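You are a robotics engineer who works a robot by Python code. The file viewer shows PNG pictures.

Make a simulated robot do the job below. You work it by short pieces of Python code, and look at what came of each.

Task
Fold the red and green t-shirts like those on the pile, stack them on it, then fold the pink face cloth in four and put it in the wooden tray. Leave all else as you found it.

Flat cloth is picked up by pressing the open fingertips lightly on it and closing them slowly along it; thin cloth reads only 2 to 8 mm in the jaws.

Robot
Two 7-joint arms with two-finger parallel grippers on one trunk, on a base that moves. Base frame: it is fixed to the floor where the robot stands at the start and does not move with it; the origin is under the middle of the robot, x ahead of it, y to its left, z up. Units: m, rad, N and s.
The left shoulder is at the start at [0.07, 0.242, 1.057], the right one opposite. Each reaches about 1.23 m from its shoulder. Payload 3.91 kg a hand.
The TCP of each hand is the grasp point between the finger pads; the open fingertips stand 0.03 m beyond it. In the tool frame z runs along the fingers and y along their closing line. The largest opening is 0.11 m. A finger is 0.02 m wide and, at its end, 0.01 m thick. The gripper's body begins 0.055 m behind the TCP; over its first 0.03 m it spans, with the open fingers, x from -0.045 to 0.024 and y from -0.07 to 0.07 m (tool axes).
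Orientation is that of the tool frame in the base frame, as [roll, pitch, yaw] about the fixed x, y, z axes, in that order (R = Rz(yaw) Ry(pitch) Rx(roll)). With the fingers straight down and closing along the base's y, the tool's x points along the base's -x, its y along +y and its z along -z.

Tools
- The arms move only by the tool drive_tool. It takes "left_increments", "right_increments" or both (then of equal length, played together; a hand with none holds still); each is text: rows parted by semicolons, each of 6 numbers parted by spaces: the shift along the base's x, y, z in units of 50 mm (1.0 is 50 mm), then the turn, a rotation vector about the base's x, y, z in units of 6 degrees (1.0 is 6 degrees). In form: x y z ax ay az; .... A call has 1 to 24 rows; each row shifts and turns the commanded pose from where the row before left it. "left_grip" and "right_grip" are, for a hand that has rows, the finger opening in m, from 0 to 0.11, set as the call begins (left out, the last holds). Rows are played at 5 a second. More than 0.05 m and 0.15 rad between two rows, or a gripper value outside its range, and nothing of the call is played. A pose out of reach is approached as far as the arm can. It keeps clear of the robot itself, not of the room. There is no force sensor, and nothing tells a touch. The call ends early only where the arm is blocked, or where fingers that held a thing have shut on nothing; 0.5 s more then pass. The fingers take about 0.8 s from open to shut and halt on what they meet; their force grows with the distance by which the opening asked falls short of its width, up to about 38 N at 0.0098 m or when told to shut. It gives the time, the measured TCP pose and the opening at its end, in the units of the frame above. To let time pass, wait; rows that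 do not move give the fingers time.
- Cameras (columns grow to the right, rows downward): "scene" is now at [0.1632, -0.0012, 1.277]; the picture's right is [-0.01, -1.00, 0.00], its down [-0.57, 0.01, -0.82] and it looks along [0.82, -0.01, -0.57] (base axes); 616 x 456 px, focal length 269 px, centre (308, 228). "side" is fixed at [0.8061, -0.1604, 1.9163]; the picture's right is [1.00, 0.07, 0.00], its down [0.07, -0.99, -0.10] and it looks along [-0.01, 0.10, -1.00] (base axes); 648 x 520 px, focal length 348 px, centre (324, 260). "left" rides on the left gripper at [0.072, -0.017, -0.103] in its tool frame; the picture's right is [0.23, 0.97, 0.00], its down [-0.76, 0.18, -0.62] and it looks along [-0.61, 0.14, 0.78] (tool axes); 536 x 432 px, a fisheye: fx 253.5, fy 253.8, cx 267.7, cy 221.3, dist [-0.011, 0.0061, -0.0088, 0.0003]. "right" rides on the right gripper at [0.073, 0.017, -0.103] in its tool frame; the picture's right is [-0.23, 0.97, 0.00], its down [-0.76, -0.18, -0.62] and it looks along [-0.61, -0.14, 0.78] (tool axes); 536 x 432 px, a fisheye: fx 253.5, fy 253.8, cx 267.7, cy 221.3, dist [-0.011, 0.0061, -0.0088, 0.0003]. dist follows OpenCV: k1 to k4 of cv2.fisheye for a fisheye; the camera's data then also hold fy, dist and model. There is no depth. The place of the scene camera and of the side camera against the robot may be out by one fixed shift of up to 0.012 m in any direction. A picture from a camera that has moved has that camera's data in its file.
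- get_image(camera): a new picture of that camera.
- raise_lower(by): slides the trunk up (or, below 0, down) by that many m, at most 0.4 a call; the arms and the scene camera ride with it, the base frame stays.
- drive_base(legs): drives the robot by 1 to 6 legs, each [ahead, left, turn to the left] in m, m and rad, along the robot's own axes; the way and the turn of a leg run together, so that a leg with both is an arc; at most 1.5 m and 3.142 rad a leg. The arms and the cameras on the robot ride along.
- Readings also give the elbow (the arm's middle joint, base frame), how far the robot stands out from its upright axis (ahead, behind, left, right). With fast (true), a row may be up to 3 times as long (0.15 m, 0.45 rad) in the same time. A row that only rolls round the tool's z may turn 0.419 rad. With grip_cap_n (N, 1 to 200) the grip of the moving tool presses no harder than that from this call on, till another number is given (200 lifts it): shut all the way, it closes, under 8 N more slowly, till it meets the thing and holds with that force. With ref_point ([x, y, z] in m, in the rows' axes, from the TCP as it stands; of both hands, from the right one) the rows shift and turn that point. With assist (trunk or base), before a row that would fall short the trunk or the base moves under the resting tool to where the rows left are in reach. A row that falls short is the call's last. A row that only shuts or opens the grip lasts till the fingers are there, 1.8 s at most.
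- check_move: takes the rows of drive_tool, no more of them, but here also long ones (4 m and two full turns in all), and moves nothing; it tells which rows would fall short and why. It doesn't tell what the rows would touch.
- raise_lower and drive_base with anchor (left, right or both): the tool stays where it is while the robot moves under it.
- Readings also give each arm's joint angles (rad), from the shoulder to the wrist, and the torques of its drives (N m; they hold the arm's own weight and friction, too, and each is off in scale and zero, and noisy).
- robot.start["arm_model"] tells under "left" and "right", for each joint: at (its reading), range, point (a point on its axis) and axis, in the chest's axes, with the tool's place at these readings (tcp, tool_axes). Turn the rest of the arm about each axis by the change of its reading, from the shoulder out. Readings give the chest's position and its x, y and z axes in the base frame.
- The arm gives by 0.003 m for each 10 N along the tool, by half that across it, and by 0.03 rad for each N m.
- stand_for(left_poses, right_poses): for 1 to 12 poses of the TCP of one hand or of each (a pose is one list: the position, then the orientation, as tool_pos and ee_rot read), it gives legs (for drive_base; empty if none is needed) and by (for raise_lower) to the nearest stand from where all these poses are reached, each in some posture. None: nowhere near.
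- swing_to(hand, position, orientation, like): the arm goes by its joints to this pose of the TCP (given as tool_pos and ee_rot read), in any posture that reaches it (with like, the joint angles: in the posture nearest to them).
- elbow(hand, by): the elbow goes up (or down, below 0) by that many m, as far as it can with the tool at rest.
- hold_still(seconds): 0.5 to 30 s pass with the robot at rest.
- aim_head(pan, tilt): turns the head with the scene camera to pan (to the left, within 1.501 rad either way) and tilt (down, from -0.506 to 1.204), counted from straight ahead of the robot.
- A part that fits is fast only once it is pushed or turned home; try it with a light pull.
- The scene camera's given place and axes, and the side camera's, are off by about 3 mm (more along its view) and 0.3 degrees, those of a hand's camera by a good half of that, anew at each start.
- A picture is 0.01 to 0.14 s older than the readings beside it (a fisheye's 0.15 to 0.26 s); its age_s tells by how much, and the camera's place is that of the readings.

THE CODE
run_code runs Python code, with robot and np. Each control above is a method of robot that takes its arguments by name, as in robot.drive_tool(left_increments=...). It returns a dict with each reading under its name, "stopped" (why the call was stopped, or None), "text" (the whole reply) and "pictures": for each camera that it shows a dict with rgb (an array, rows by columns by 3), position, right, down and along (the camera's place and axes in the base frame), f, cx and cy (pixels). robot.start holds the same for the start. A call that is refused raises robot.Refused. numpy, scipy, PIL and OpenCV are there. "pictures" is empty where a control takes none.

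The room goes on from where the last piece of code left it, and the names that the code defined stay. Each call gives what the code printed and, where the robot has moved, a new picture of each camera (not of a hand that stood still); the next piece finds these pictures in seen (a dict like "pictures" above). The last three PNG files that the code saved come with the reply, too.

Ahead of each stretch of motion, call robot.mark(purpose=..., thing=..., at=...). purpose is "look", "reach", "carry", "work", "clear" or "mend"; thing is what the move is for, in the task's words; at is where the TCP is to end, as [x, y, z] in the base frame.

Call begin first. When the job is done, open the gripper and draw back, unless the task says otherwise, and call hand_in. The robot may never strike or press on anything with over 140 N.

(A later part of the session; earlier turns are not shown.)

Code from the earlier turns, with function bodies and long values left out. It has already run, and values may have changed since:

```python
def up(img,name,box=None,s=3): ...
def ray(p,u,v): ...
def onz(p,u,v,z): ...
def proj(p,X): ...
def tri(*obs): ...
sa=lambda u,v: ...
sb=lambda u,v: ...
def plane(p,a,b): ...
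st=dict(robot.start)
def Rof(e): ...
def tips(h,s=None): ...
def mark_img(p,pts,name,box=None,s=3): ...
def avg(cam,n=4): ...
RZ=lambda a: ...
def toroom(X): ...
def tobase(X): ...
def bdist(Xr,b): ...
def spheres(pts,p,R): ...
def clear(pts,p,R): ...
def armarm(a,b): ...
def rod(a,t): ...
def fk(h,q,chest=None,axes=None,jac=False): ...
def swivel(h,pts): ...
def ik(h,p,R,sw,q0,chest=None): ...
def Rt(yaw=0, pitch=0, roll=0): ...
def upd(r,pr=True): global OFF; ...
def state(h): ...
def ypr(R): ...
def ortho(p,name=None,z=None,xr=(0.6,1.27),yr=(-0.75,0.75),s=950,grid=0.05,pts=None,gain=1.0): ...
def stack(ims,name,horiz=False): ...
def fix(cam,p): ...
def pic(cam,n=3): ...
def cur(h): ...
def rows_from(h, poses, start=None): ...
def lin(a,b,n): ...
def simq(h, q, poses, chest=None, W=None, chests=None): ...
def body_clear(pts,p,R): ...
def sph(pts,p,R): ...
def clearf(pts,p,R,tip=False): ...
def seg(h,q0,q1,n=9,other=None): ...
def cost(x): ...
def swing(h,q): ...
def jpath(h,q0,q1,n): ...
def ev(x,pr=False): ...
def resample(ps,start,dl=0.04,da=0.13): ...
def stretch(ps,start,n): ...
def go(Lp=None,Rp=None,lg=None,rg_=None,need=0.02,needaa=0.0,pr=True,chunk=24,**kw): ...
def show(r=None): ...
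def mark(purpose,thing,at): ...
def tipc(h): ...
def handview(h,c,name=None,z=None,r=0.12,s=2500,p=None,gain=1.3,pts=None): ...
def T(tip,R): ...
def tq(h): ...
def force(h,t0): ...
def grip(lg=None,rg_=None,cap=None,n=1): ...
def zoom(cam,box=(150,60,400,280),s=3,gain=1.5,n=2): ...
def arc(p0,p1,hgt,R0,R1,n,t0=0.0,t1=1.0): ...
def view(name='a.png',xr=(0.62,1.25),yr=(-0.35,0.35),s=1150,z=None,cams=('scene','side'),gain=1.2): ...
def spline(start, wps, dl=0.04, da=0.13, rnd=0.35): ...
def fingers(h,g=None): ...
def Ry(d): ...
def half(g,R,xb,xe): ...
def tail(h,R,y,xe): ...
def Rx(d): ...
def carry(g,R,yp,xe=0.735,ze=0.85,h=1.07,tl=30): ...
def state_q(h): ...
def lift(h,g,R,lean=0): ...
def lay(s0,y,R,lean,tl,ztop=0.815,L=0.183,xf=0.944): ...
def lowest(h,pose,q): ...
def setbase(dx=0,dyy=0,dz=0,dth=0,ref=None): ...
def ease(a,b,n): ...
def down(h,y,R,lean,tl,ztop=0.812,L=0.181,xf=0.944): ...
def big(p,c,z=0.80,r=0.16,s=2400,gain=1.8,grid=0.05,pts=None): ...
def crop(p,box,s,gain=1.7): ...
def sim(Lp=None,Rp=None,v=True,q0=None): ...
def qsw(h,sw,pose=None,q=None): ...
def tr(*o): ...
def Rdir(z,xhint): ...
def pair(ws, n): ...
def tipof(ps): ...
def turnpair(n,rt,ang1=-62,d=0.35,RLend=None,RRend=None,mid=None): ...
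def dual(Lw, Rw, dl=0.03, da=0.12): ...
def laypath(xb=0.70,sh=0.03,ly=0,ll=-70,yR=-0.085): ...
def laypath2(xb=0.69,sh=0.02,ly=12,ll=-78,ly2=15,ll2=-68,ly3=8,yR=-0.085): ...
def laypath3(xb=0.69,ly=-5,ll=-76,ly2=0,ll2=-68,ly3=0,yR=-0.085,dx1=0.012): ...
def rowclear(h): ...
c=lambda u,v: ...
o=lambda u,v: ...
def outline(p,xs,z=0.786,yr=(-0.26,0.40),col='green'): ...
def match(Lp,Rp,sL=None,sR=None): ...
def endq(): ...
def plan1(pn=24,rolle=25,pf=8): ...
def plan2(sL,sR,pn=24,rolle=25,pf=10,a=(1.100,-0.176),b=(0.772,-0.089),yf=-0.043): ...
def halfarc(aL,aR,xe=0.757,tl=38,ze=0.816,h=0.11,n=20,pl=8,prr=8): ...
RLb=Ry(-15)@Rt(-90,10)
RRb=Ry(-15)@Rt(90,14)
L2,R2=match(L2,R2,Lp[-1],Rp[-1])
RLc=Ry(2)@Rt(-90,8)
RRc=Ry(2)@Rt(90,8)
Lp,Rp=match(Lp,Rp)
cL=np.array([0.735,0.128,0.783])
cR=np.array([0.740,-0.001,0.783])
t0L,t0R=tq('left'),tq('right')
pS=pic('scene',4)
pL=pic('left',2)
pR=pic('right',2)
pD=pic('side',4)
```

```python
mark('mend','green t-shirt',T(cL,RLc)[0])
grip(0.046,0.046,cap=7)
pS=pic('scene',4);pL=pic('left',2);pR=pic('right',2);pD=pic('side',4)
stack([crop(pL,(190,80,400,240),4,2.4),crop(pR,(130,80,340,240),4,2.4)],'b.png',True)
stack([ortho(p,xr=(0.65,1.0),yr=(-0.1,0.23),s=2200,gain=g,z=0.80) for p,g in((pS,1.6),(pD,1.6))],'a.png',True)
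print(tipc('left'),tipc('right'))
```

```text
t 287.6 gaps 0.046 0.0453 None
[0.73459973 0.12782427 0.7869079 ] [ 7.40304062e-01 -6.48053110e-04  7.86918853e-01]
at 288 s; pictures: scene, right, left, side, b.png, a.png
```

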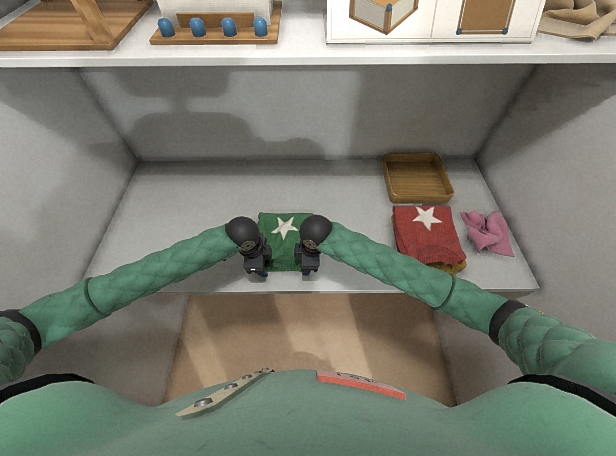

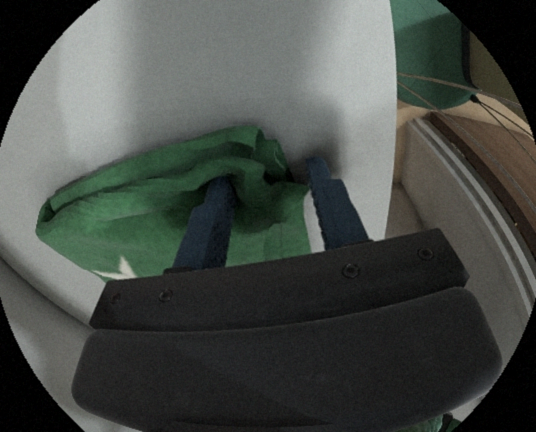

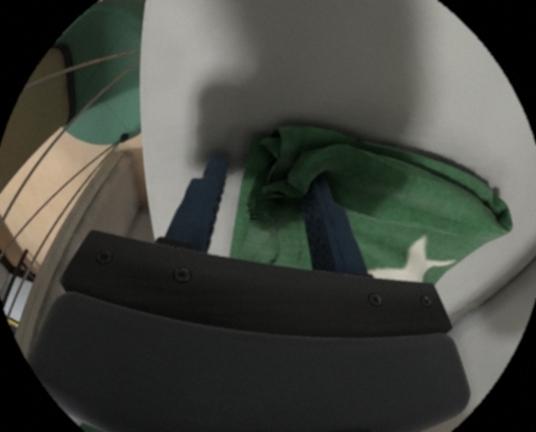

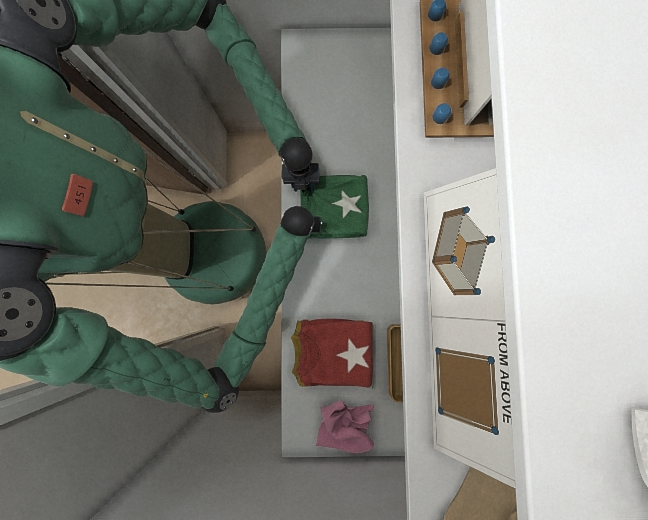

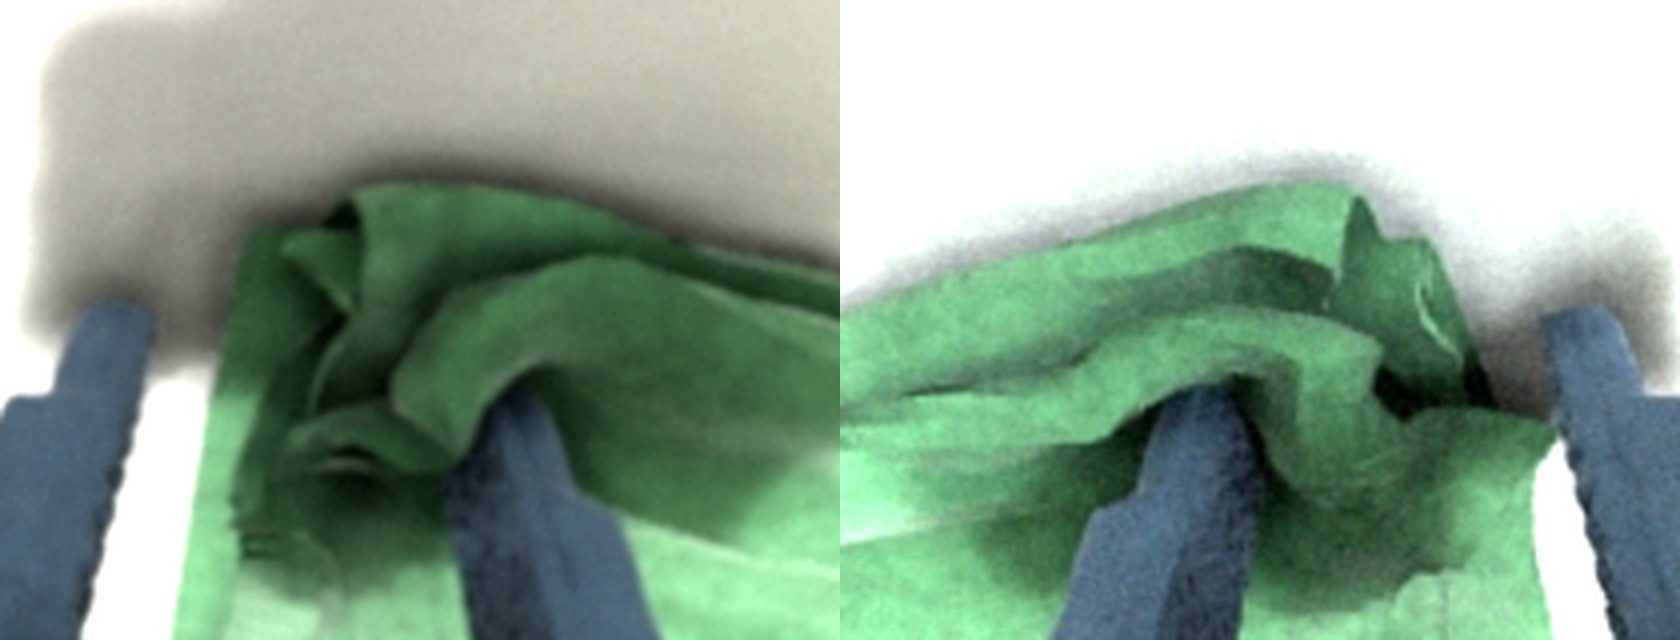

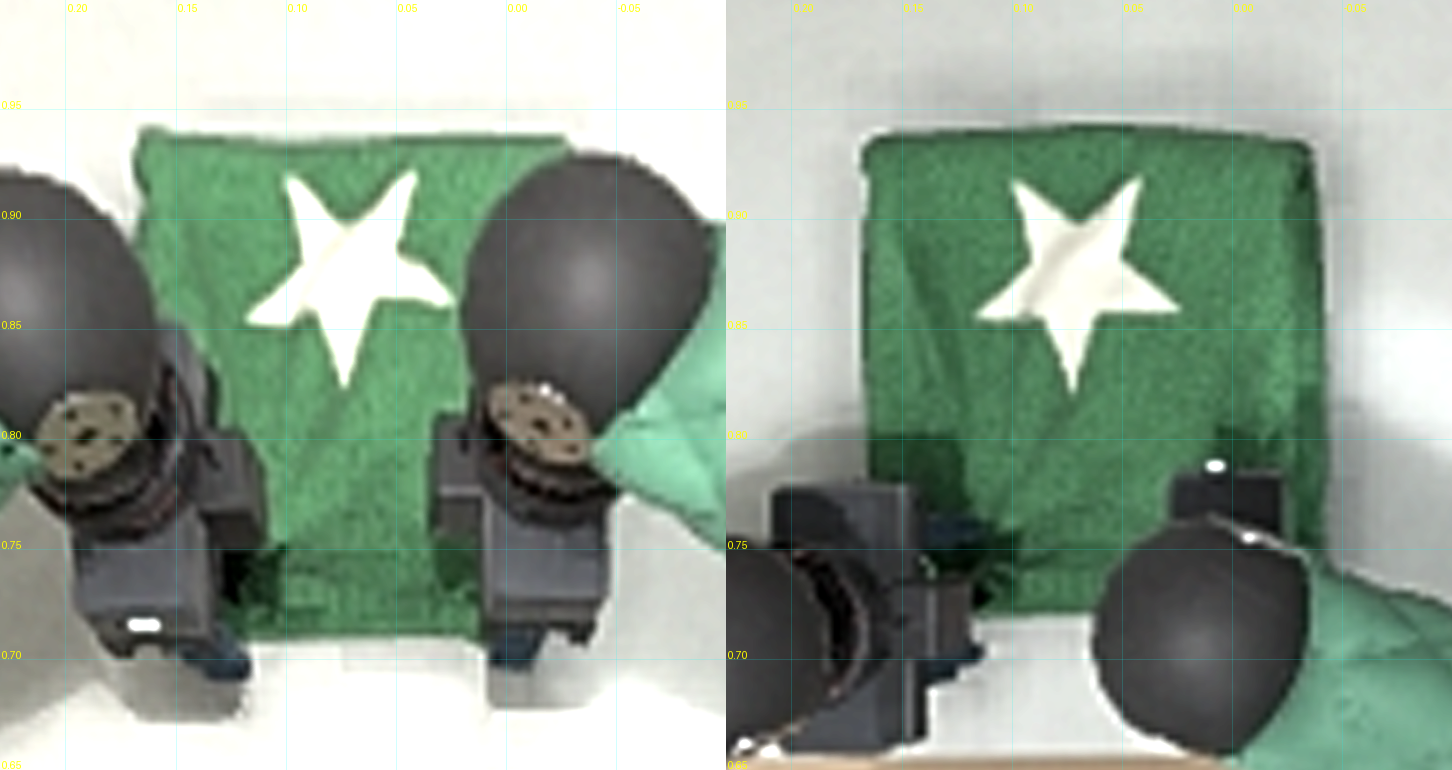

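```python
def Rc(h,tl,p=3): return Ry(tl)@Rt(-90 if h=='left' else 90,p)
cL=np.array([0.736,0.128,0.7838]);cR=np.array([0.741,-0.001,0.7838])
Lp=ease(cur('left'),T(cL,Rc('left',8)),3);Rp=ease(cur('right'),T(cR,Rc('right',8)),3)
sim(Lp,Rp)
go(Lp,Rp,need=0.0,pr=False)
print(force('left',t0L),force('right',t0R),np.round(fingers('left'),4),np.round(fingers('right'),4))
pL=pic('left',2);pR=pic('right',2);i1=[crop(pL,(190,110,360,230),4.5,2.4),crop(pR,(170,110,340,230),4.5,2.4)]
grip(0.028,0.028,cap=30)
print(np.round(fingers('left'),4),np.round(fingers('right'),4))
pL=pic('left',2);pR=pic('right',2);i2=[crop(pL,(190,110,360,230),4.5,2.4),crop(pR,(170,110,340,230),4.5,2.4)]
stack(i1,'a.png',True);stack(i2,'b.png',True)
```

```text
left n 3 clear (0.046, 'ljamb', 'up', 0) body 0.19 err 0.000 lim q4 0.40 q [ 0.39  0.75 -1.06  2.12  0.6  -1.51 -0.45] elb [0.46 0.58 1.01] sw -30
right n 3 clear (0.066, 'rjamb', 'up', 0) body 0.16 err 0.000 lim q6 0.37 q [ 0.44  0.48 -1.13  2.02  0.5  -1.64 -0.38] elb [ 0.51 -0.47  0.95] sw -43
armarm (0.048, 'fa', 'fa', 2)
[-0.8  3.4 14.4] [ 0.9  0.1 12.9] [[0.7641 0.1281 0.7884]
 [0.7085 0.1283 0.7812]] [[ 7.129e-01 -7.000e-04  7.814e-01]
 [ 7.679e-01 -6.000e-04  7.888e-01]]
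t 289.4 gaps 0.0284 0.0284 None
[[0.7575 0.1277 0.7875]
 [0.7195 0.1278 0.782 ]] [[ 0.7231 -0.0011  0.7824]
 [ 0.7612 -0.0011  0.7879]]
at 289 s; pictures: scene, right, left, side, a.png, b.png
```

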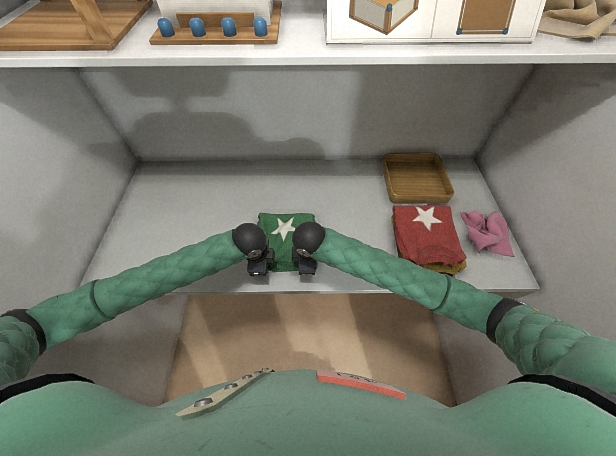

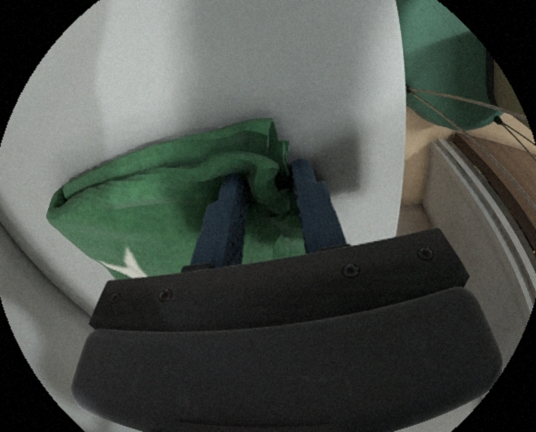

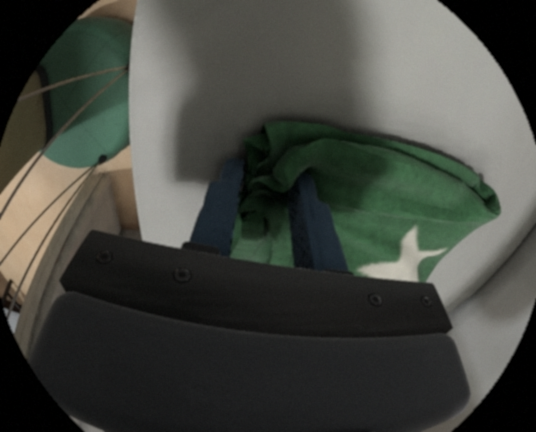

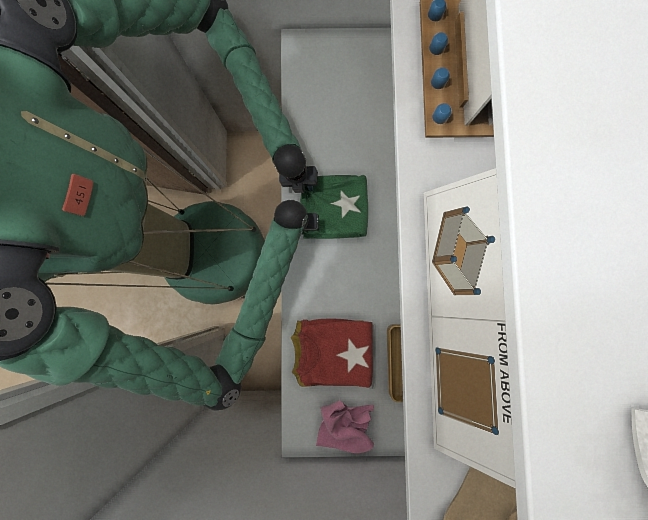

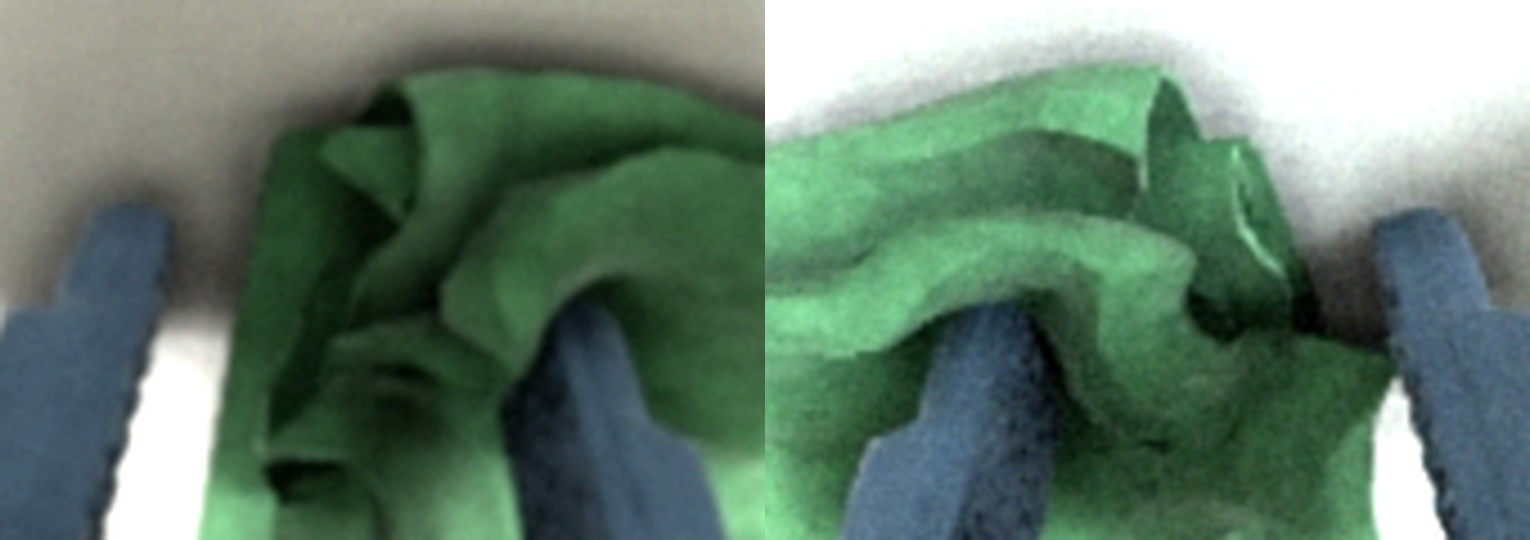

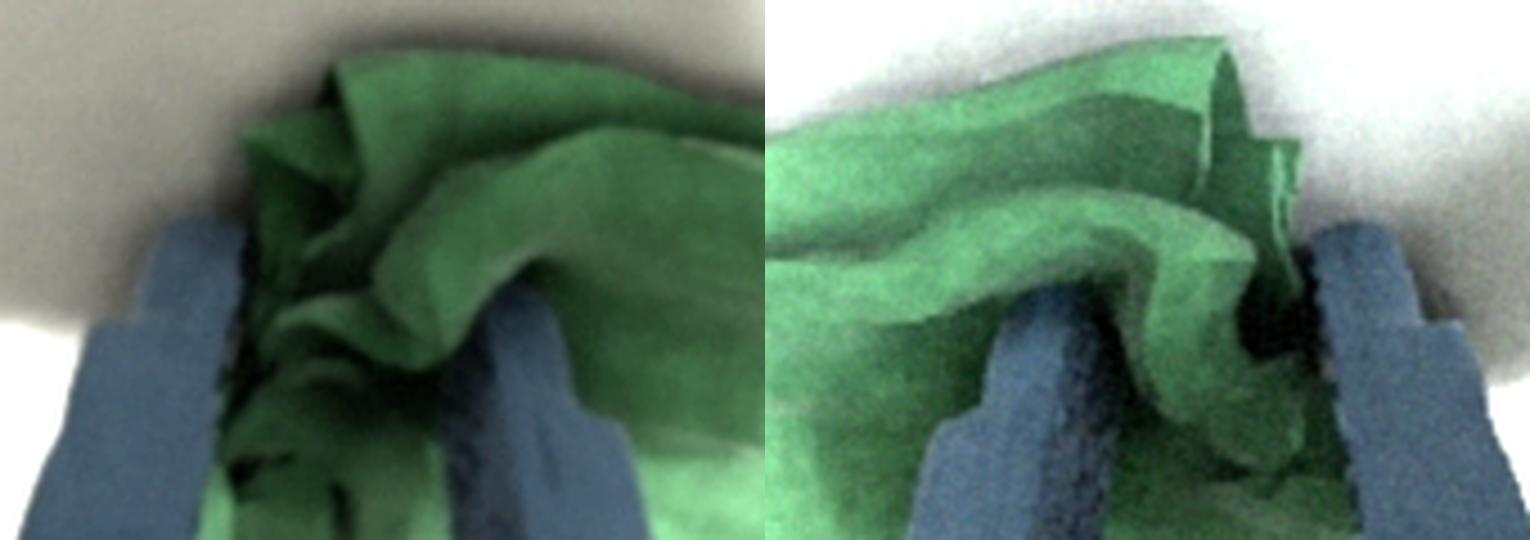

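```python
Lp=ease(cur('left'),T(tipc('left')*[1,1,0]+[0,0,0.7835],Rc('left',14)),2);Rp=ease(cur('right'),T(tipc('right')*[1,1,0]+[0,0,0.7838],Rc('right',14)),2)
go(Lp,Rp,need=0.0,pr=False)
print(force('left',t0L),force('right',t0R),np.round(fingers('left'),4),np.round(fingers('right'),4))
grip(0,0,cap=32)
print(np.round(fingers('left'),4),np.round(fingers('right'),4))
pS=pic('scene',4);pL=pic('left',2);pR=pic('right',2);pD=pic('side',4)
stack([crop(pL,(190,110,360,270),4.5,2.4),crop(pR,(170,110,340,270),4.5,2.4)],'b.png',True)
stack([ortho(p,xr=(0.65,1.0),yr=(-0.1,0.23),s=2200,gain=g,z=0.80) for p,g in((pS,1.6),(pD,1.6))],'a.png',True)
```

```text
NOTE {'stopped in row 2 (left hand)': 'the held thing left the tool; the commanded pose is now the measured one'} stopped in row 2 (left hand): the held thing left the tool; the commanded pose is now the measured one []
t 290.7 base [0.2216, 0.0103, 0.064] chest 1.3913
left [0.7319 0.1296 0.8153] ypr [-91.   3.  13.] gap 0.0275 elb [0.45 0.59 1.01] sw -30 (0.045, 'ljamb', 'up') q [ 0.37  0.76 -1.08  2.15  0.48 -1.46 -0.43] tq [15.99, 21.56, 8.26, 13.21]
right [ 0.7356 -0.0022  0.8154] ypr [ 91.   3. -13.] gap 0.0275 elb [ 0.51 -0.48  0.95] sw -43 (0.065, 'table', 'hand') q [ 0.43  0.49 -1.16  2.05  0.38 -1.61 -0.35] tq [25.79, 1.9, 7.17, 12.01]
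armarm (0.047, 'fa', 'fa')
Traceback (most recent call last):
  File "code146", line 2, in <module>
    go(Lp,Rp,need=0.0,pr=False)
    ~~^^^^^^^^^^^^^^^^^^^^^^^^^
  File "code30", line 41, in go
    if r.get('stopped') or bad: show();raise Exception('ended short')
                                       ^^^^^^^^^^^^^^^^^^^^^^^^^^^^^^
Exception: ended short
at 291 s; pictures: scene, right, left, side
```

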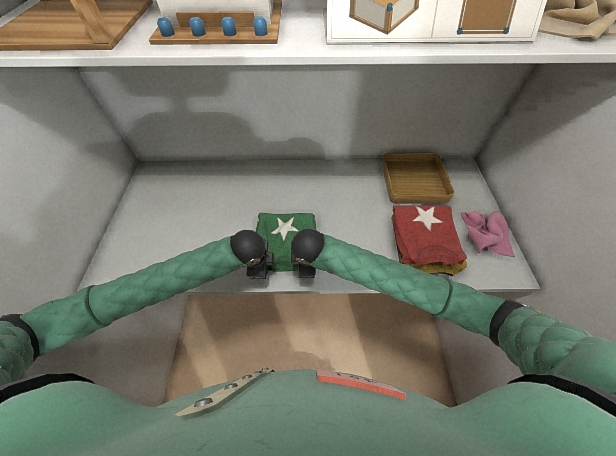

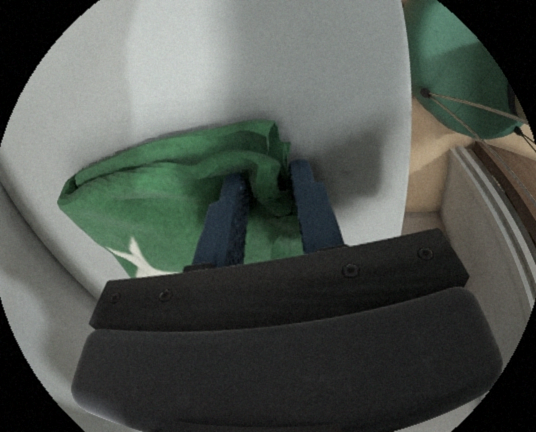

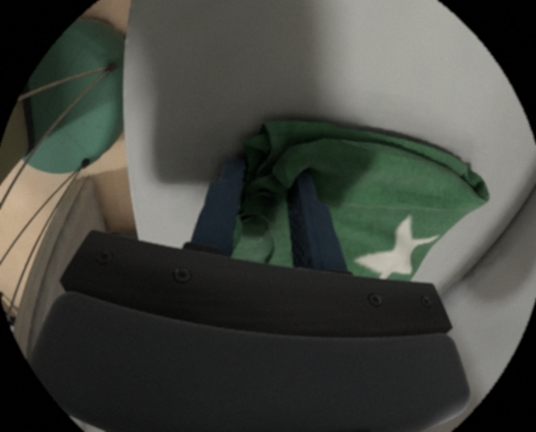

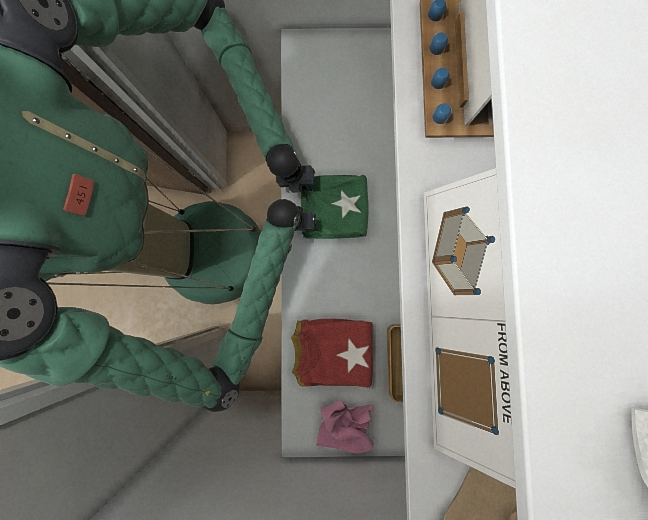

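```python
print(np.round(fingers('left'),4),np.round(fingers('right'),4),force('left',t0L),force('right',t0R))
```

```text
[[0.757  0.1279 0.7905]
 [0.7205 0.1279 0.7818]] [[ 0.7243 -0.0008  0.7819]
 [ 0.7608 -0.0008  0.7906]] [3.  1.4 2.5] [3.6 0.2 1.9]
at 291 s; pictures: none, as the robot has not moved
```

```python
Lp=[T(tipc('left')+[0,0,-0.003],Rc('left',15))];Rp=[T(tipc('right')+[0,0,-0.003],Rc('right',15))]
r=upd(robot.drive_tool(left_increments=rows_from('left',Lp),right_increments=rows_from('right',Rp)),False);print(r.get('stopped'))
print(force('left',t0L),force('right',t0R),np.round(fingers('left'),4),np.round(fingers('right'),4))
grip(0,0,cap=32)
print(np.round(fingers('left'),4),np.round(fingers('right'),4))
pS=pic('scene',4);pL=pic('left',2);pR=pic('right',2);pD=pic('side',4)
stack([crop(pL,(190,110,360,270),4.5,2.4),crop(pR,(170,110,340,270),4.5,2.4)],'b.png',True)
stack([ortho(p,xr=(0.65,1.0),yr=(-0.1,0.23),s=2200,gain=g,z=0.80) for p,g in((pS,1.6),(pD,1.6))],'a.png',True)
```

```text
None
[2.5 3.8 9.5] [ 3.7 -0.6  9.6] [[0.7561 0.1278 0.7916]
 [0.7201 0.1278 0.7819]] [[ 0.7242 -0.0009  0.7821]
 [ 0.7601 -0.001   0.7917]]
t 293.1 gaps 0.0062 0.0064 None
[[0.7463 0.1274 0.7894]
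 [0.7306 0.1275 0.7851]] [[ 7.346e-01 -3.000e-04  7.851e-01]
 [ 7.504e-01 -4.000e-04  7.896e-01]]
at 295 s; pictures: scene, right, left, side, b.png, a.png
```

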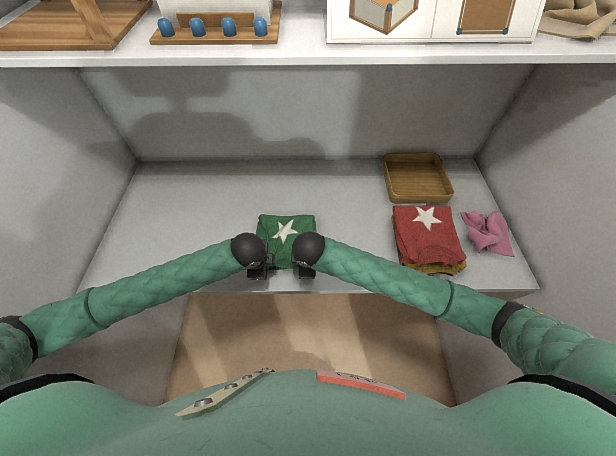

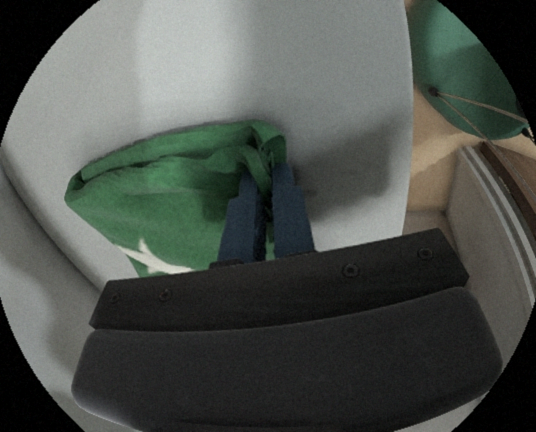

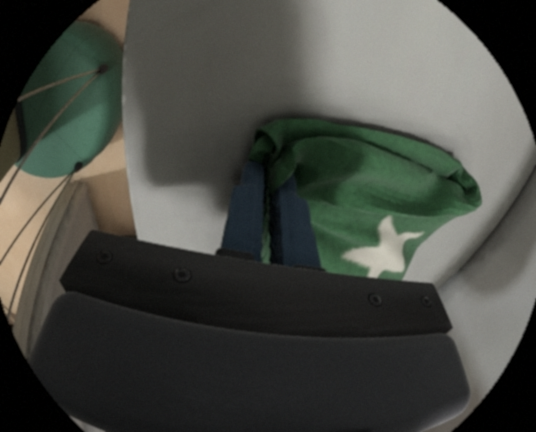

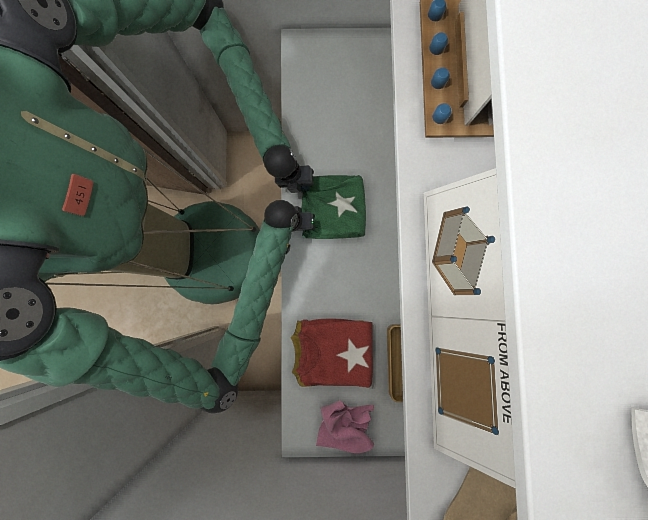

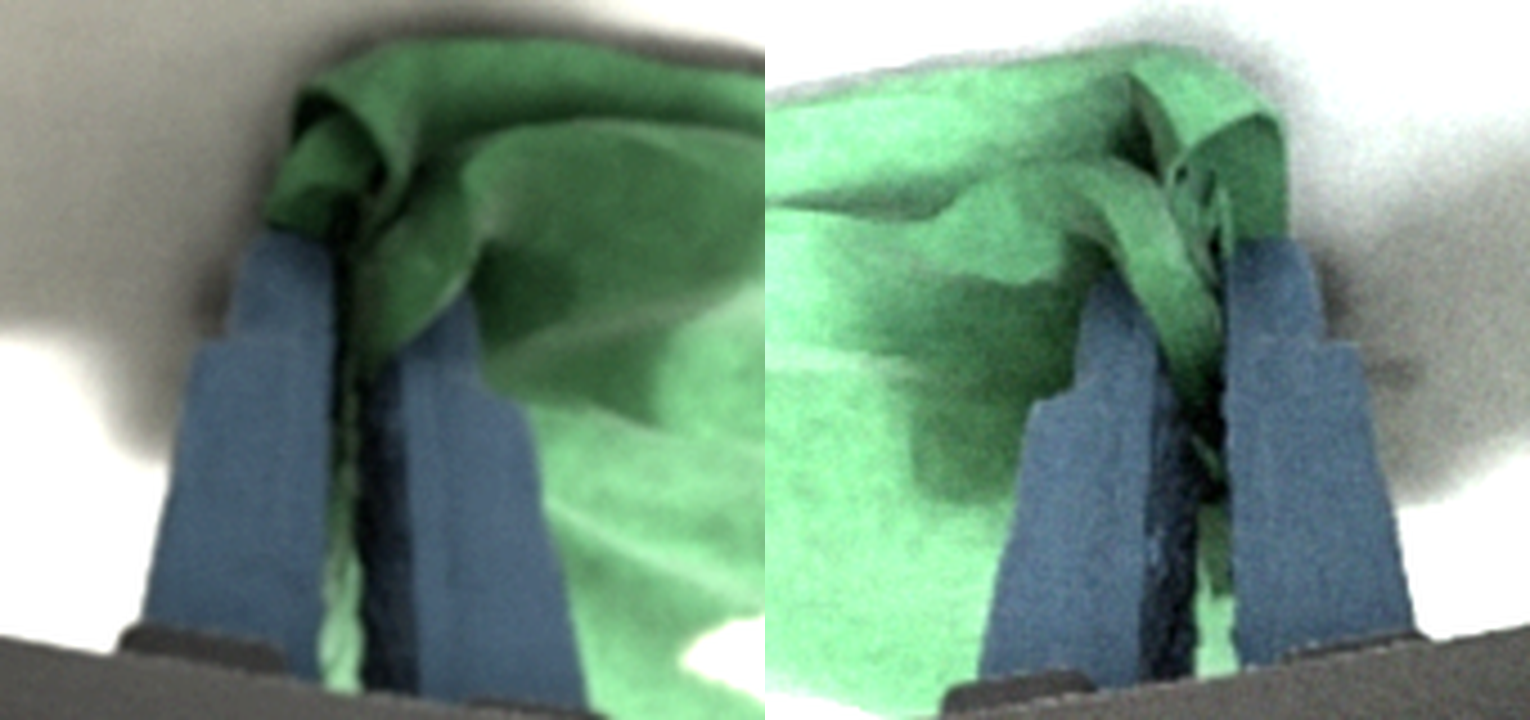

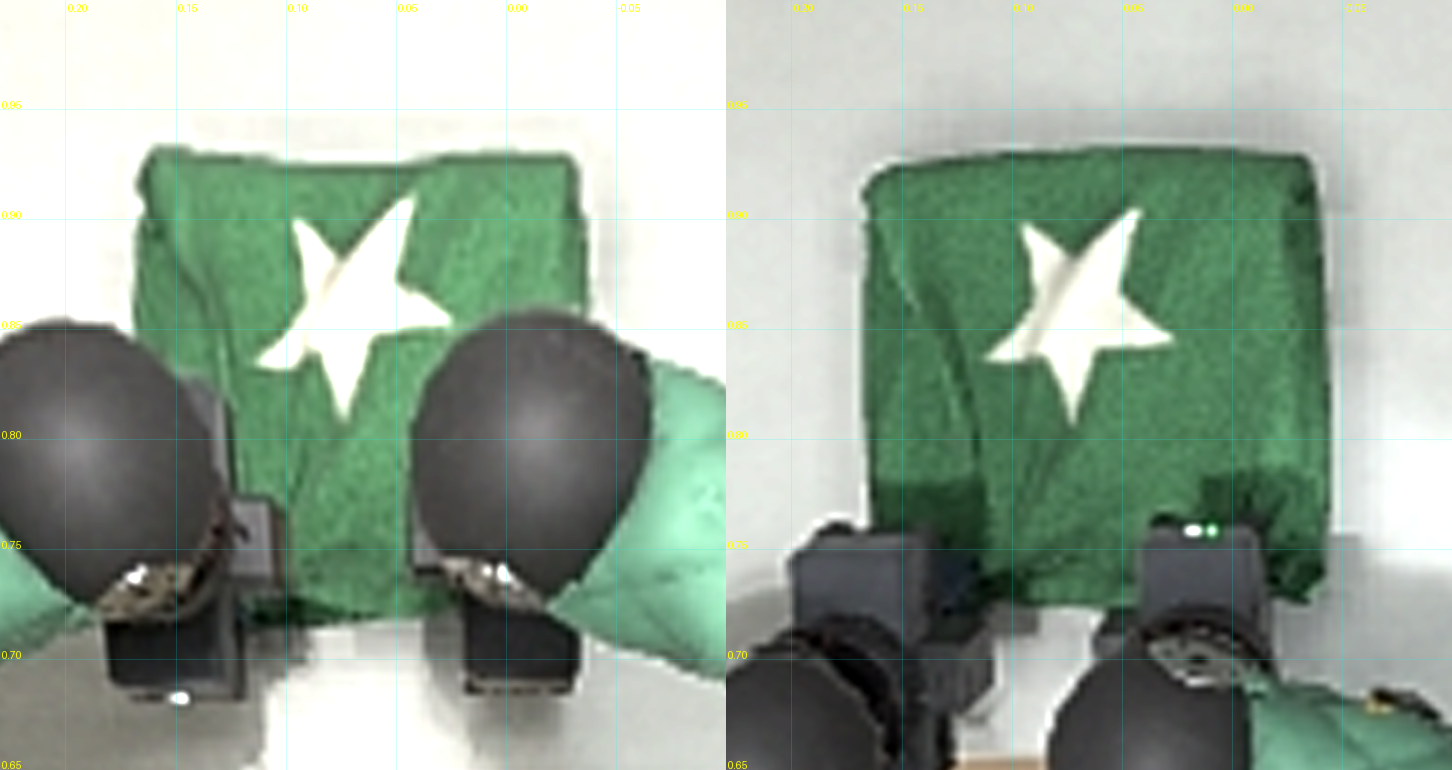

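```python
mark('carry','green t-shirt',[0.74,-0.40,0.875])
tL,tR=tipc('left'),tipc('right')
Lp=ease(cur('left'),T(tL+[0.02,0,0.065],Rc('left',24,5)),5);Rp=ease(cur('right'),T(tR+[0.02,0,0.065],Rc('right',24,5)),5)
go(Lp,Rp,need=0.0)
pS=pic('scene',4);pL=pic('left',2);pR=pic('right',2);pD=pic('side',4)
stack([crop(pL,(170,70,480,290),2.8,2.2),crop(pR,(60,70,370,290),2.8,2.2)],'b.png',True)
stack([crop(pS,(240,200,335,295),7,1.6),crop(pD,(280,160,380,255),7,1.6)],'a.png',True)
```

```text
t 297.2 base [0.2217, 0.0103, 0.064] chest 1.3918
left [0.7455 0.1312 0.8748] ypr [-92.   5.  24.] gap 0.0053 elb [0.45 0.6  1.03] sw -29 (0.042, 'ljamb', 'up') q [ 0.38  0.8  -1.05  2.26  0.37 -1.44 -0.39] tq [16.05, 23.0, 9.96, 13.65]
right [ 0.7502 -0.0034  0.8756] ypr [ 92.   5. -23.] gap 0.0059 elb [ 0.52 -0.49  0.96] sw -42 (0.068, 'rjamb', 'up') q [ 0.46  0.52 -1.15  2.15  0.28 -1.6  -0.34] tq [26.64, 1.38, 8.31, 12.51]
armarm (0.059, 'hand', 'hand')
at 297 s; pictures: scene, right, left, side, b.png, a.png
```

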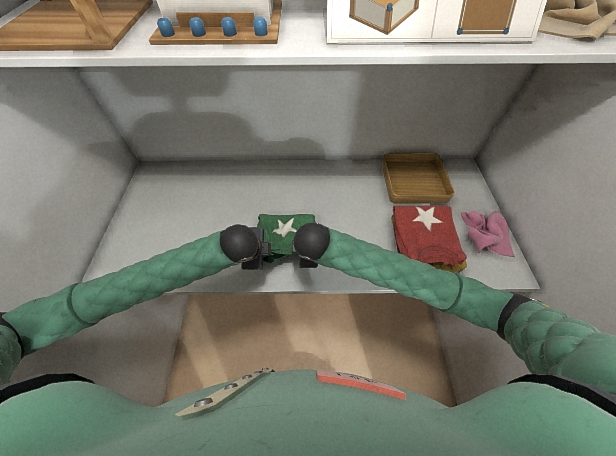

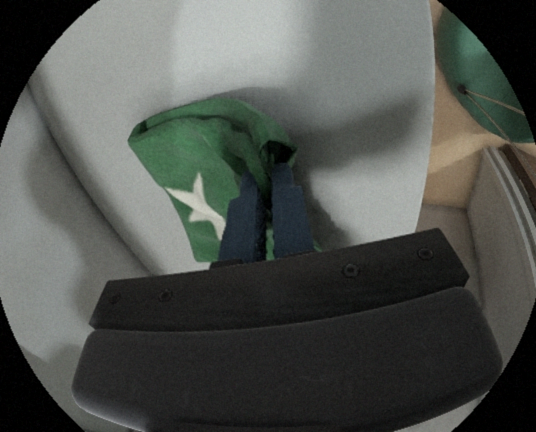

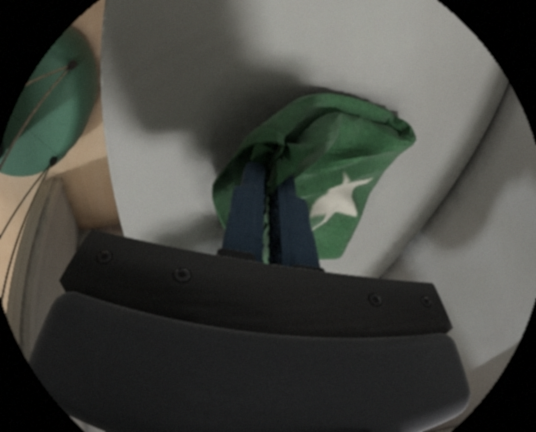

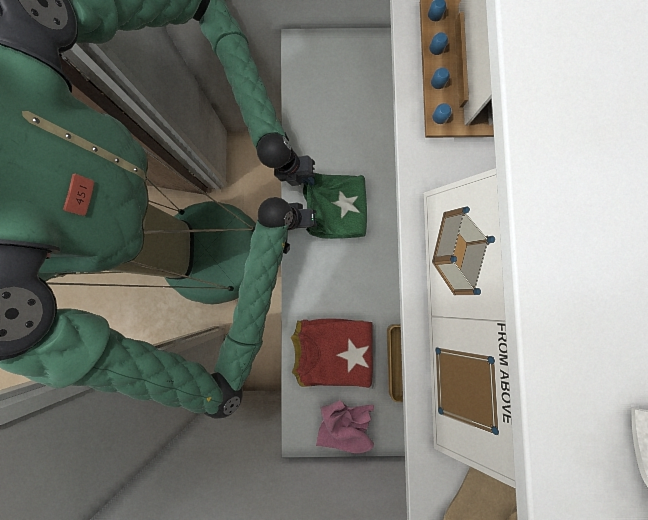

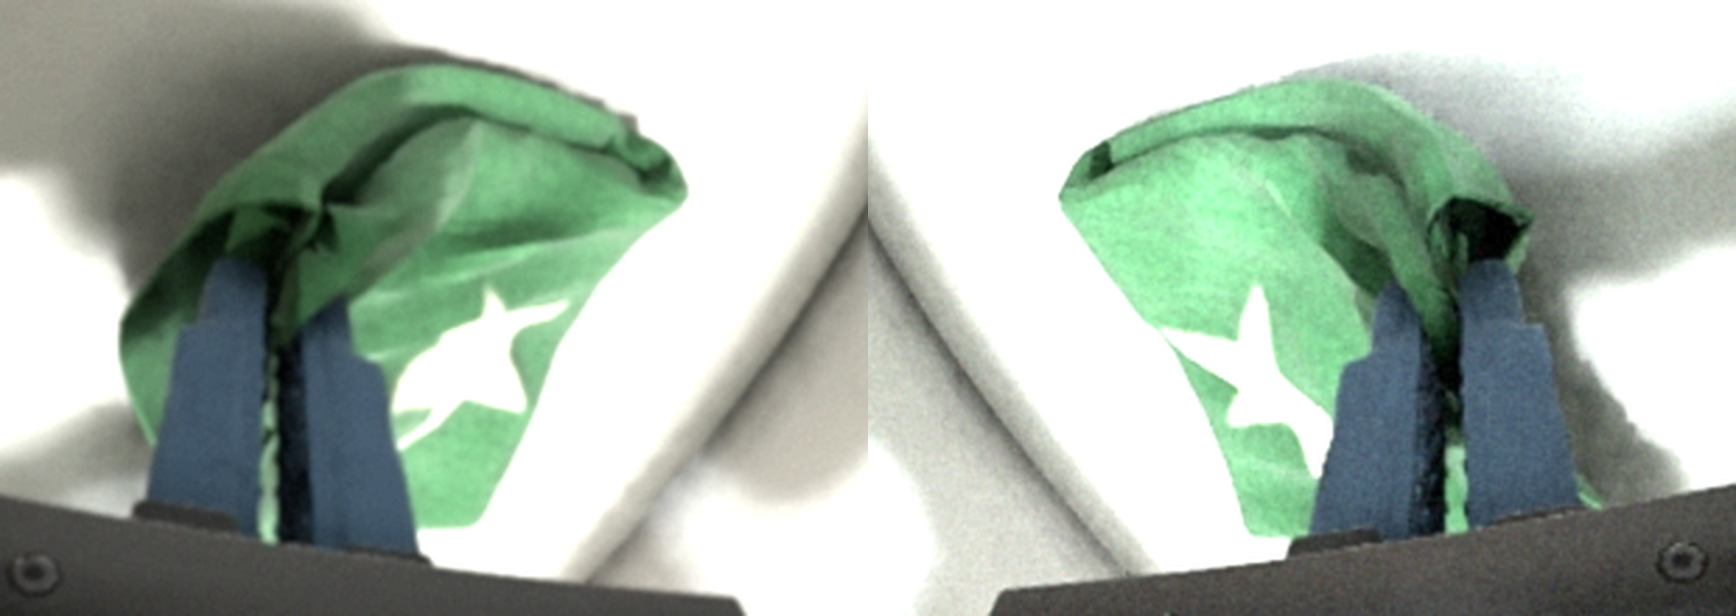

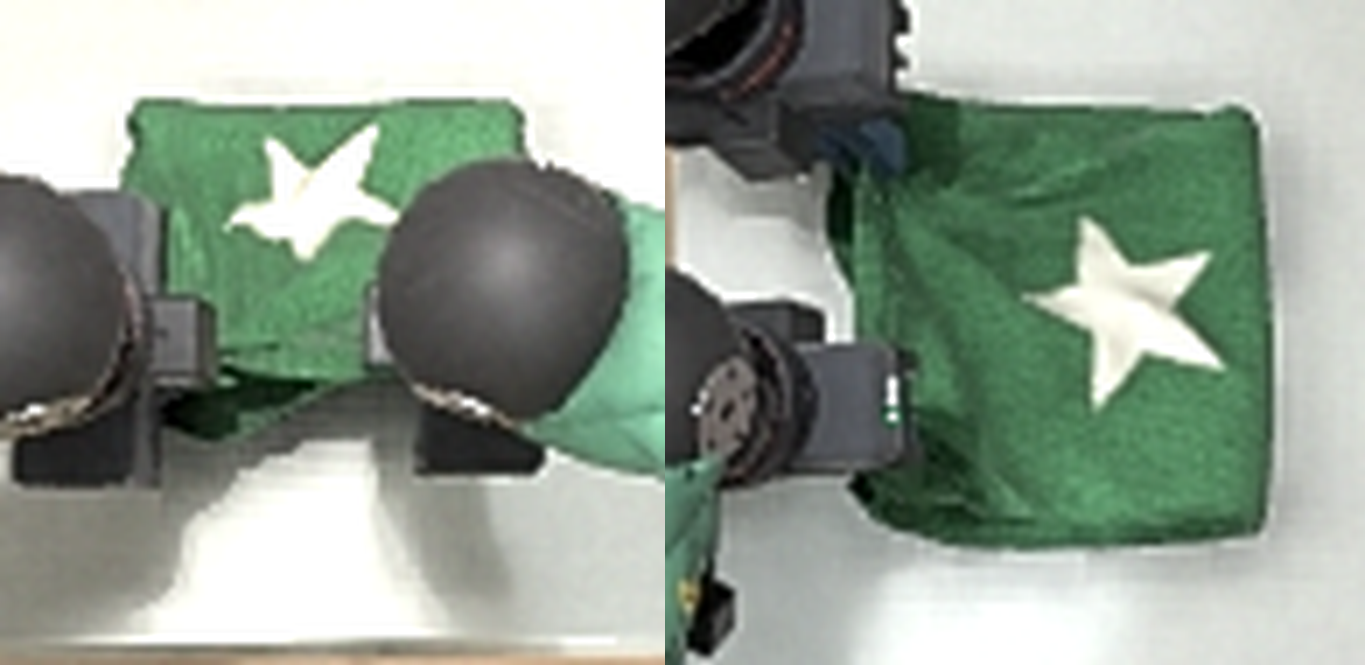

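```python
stack([ortho(p,xr=(0.65,1.0),yr=(-0.56,-0.24),s=2200,gain=g,z=0.82) for p,g in((pS,1.4),(pD,1.4))],'a.png',True)
print(st['left_joint angles'],st['right_joint angles'])
def liftp(h,y,x=0.92,z=1.04): 
    t=tipc(h);return spline(cur(h),[T([0.815,t[1],0.915],Rc(h,32,7)),T([0.895,t[1],0.975],Rc(h,35,8)),T([x,y,z],Rc(h,35,8))],dl=0.025)
Lp,Rp=match(liftp('left',0.128),liftp('right',-0.001));sim(Lp,Rp);qa=endq();sL,sR=Lp[-1],Rp[-1]
def overp(h,s,y,lean=-10,z=1.04): return ease(s,T([0.93,y,z],Rx(lean)@Rc(h,35,8)),16)
def downp(h,s,y,lean=8.5,tl=33,ztop=0.826,L=0.184,xf=0.944):
    R=Rt(-90 if h=='left' else 90,8);Rl=lambda a,l:Rx(l)@Ry(a)@R
    return spline(s,[T([xf-0.025,y,ztop+L-0.012],Rl(35,-8)),T([xf-0.085,y,ztop+L-0.055],Rl(35,lean/2-3)),T([xf-0.155,y,ztop+0.07],Rl(tl,lean)),T([xf-L+0.004,y,ztop+0.024],Rl(tl,lean))],dl=0.018)
L2,R2=overp('left',sL,-0.3375),overp('right',sR,-0.4665)
L3,R3=match(downp('left',L2[-1],-0.3375),downp('right',R2[-1],-0.4665),L2[-1],R2[-1])
for sw1,sw2 in((-65,-75),(-75,-85),(-85,None)):
    print('--',sw1,sw2)
    q0=dict(qa);q0['right']=qsw('right',sw1,sR,qa['right']);sim(L2,R2,q0=q0);q0=endq()
    if sw2: q0['right']=qsw('right',sw2,R2[-1],q0['right'])
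    sim(L3,R3,q0=q0)
```

```text
[0.379, 0.799, -1.049, 2.255, 0.367, -1.435, -0.393] [0.457, 0.52, -1.154, 2.155, 0.278, -1.604, -0.34]
left n 11 clear (0.044, 'ljamb', 'up', 0) body 0.18 err 0.000 lim q4 0.24 q [ 0.67  0.75 -0.9   2.21  0.56 -1.49 -0.53] elb [0.56 0.58 1.08] sw -30
right n 11 clear (0.069, 'rjamb', 'up', 0) body 0.15 err 0.000 lim q4 0.34 q [ 0.72  0.47 -0.99  2.12  0.43 -1.64 -0.46] elb [ 0.63 -0.47  1.04] sw -39
armarm (0.061, 'hand', 'hand', 0)
-- -65 -75
  qsw right -65 err 0.000 elb [ 0.54 -0.34  0.92]
left n 16 clear (0.07, 'ljamb', 'up', 0) body 0.09 err 0.000 lim q4 0.31 q [ 0.81 -0.05 -1.14  1.69  0.26 -1.55 -0.28] elb [0.69 0.18 1.04] sw -48
right n 16 clear (0.012, 'rjamb', 'up', 15) body 0.10 err 0.000 lim q6 0.24 q [ 0.13  0.8  -0.04  2.1   0.68 -1.48 -1.27] elb [ 0.37 -0.64  1.03] sw -41
armarm (0.07, 'hand', 'hand', 0)
  qsw right -75 err 0.000 elb [ 0.42 -0.43  0.9 ]
left n 15 clear (0.042, 'pile', 'hand', 14) body 0.04 err 0.000 lim q6 0.25 q [ 0.65 -0.07 -1.45  1.66  0.08 -1.73 -0.19] elb [0.62 0.16 0.97] sw -48
right n 15 clear (-0.024, 'rjamb', 'up', 10) body 0.09 err 0.000 lim q6 0.28 q [-0.21  0.12  0.52  2.12  0.69 -1.53 -1.87] elb [ 0.21 -0.33  0.86] sw -75
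armarm (0.07, 'hand', 'hand', 0)
-- -75 -85
  qsw right -75 err 0.000 elb [ 0.5  -0.28  0.9 ]
left n 16 clear (0.07, 'ljamb', 'up', 0) body 0.09 err 0.000 lim q4 0.31 q [ 0.81 -0.05 -1.14  1.69  0.26 -1.55 -0.28] elb [0.69 0.18 1.04] sw -48
right n 16 clear (0.022, 'rjamb', 'up', 15) body 0.05 err 0.000 lim q6 0.22 q [ 0.14  0.6   0.09  2.1   0.58 -1.6  -1.44] elb [ 0.39 -0.56  0.96] sw -55
armarm (0.07, 'hand', 'hand', 0)
  qsw right -85 err 0.000 elb [ 0.45 -0.36  0.89]
left n 15 clear (0.042, 'pile', 'hand', 14) body 0.04 err 0.000 lim q6 0.25 q [ 0.65 -0.07 -1.45  1.66  0.08 -1.73 -0.19] elb [0.62 0.16 0.97] sw -48
right n 15 clear (0.04, 'pile', 'hand', 14) body 0.04 err 0.000 lim q6 0.23 q [-0.12 -0.01  0.61  2.12  0.61 -1.64 -2.01] elb [ 0.25 -0.26  0.85] sw -86
armarm (0.061, 'fa', 'fa', 14)
-- -85 None
  qsw right -85 err 0.000 elb [ 0.47 -0.21  0.88]
left n 16 clear (0.07, 'ljamb', 'up', 0) body 0.09 err 0.000 lim q4 0.31 q [ 0.81 -0.05 -1.14  1.69  0.26 -1.55 -0.28] elb [0.69 0.18 1.04] sw -48
right n 16 clear (0.042, 'rjamb', 'up', 15) body 0.00 err 0.000 lim q6 0.21 q [ 0.17  0.43  0.19  2.1   0.47 -1.7  -1.61] elb [ 0.41 -0.48  0.92] sw -67
armarm (0.07, 'hand', 'hand', 0)
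left n 15 clear (0.042, 'pile', 'hand', 14) body 0.04 err 0.000 lim q6 0.25 q [ 0.65 -0.07 -1.45  1.66  0.08 -1.73 -0.19] elb [0.62 0.16 0.97] sw -48
right n 15 clear (-0.06, 'rjamb', 'up', 10) body 0.13 err 0.000 lim q6 0.34 q [-0.27  0.24  0.44  2.12  0.75 -1.44 -1.77] elb [ 0.18 -0.39  0.88] sw -66
armarm (0.07, 'hand', 'hand', 0)
at 297 s; pictures: a.png
```

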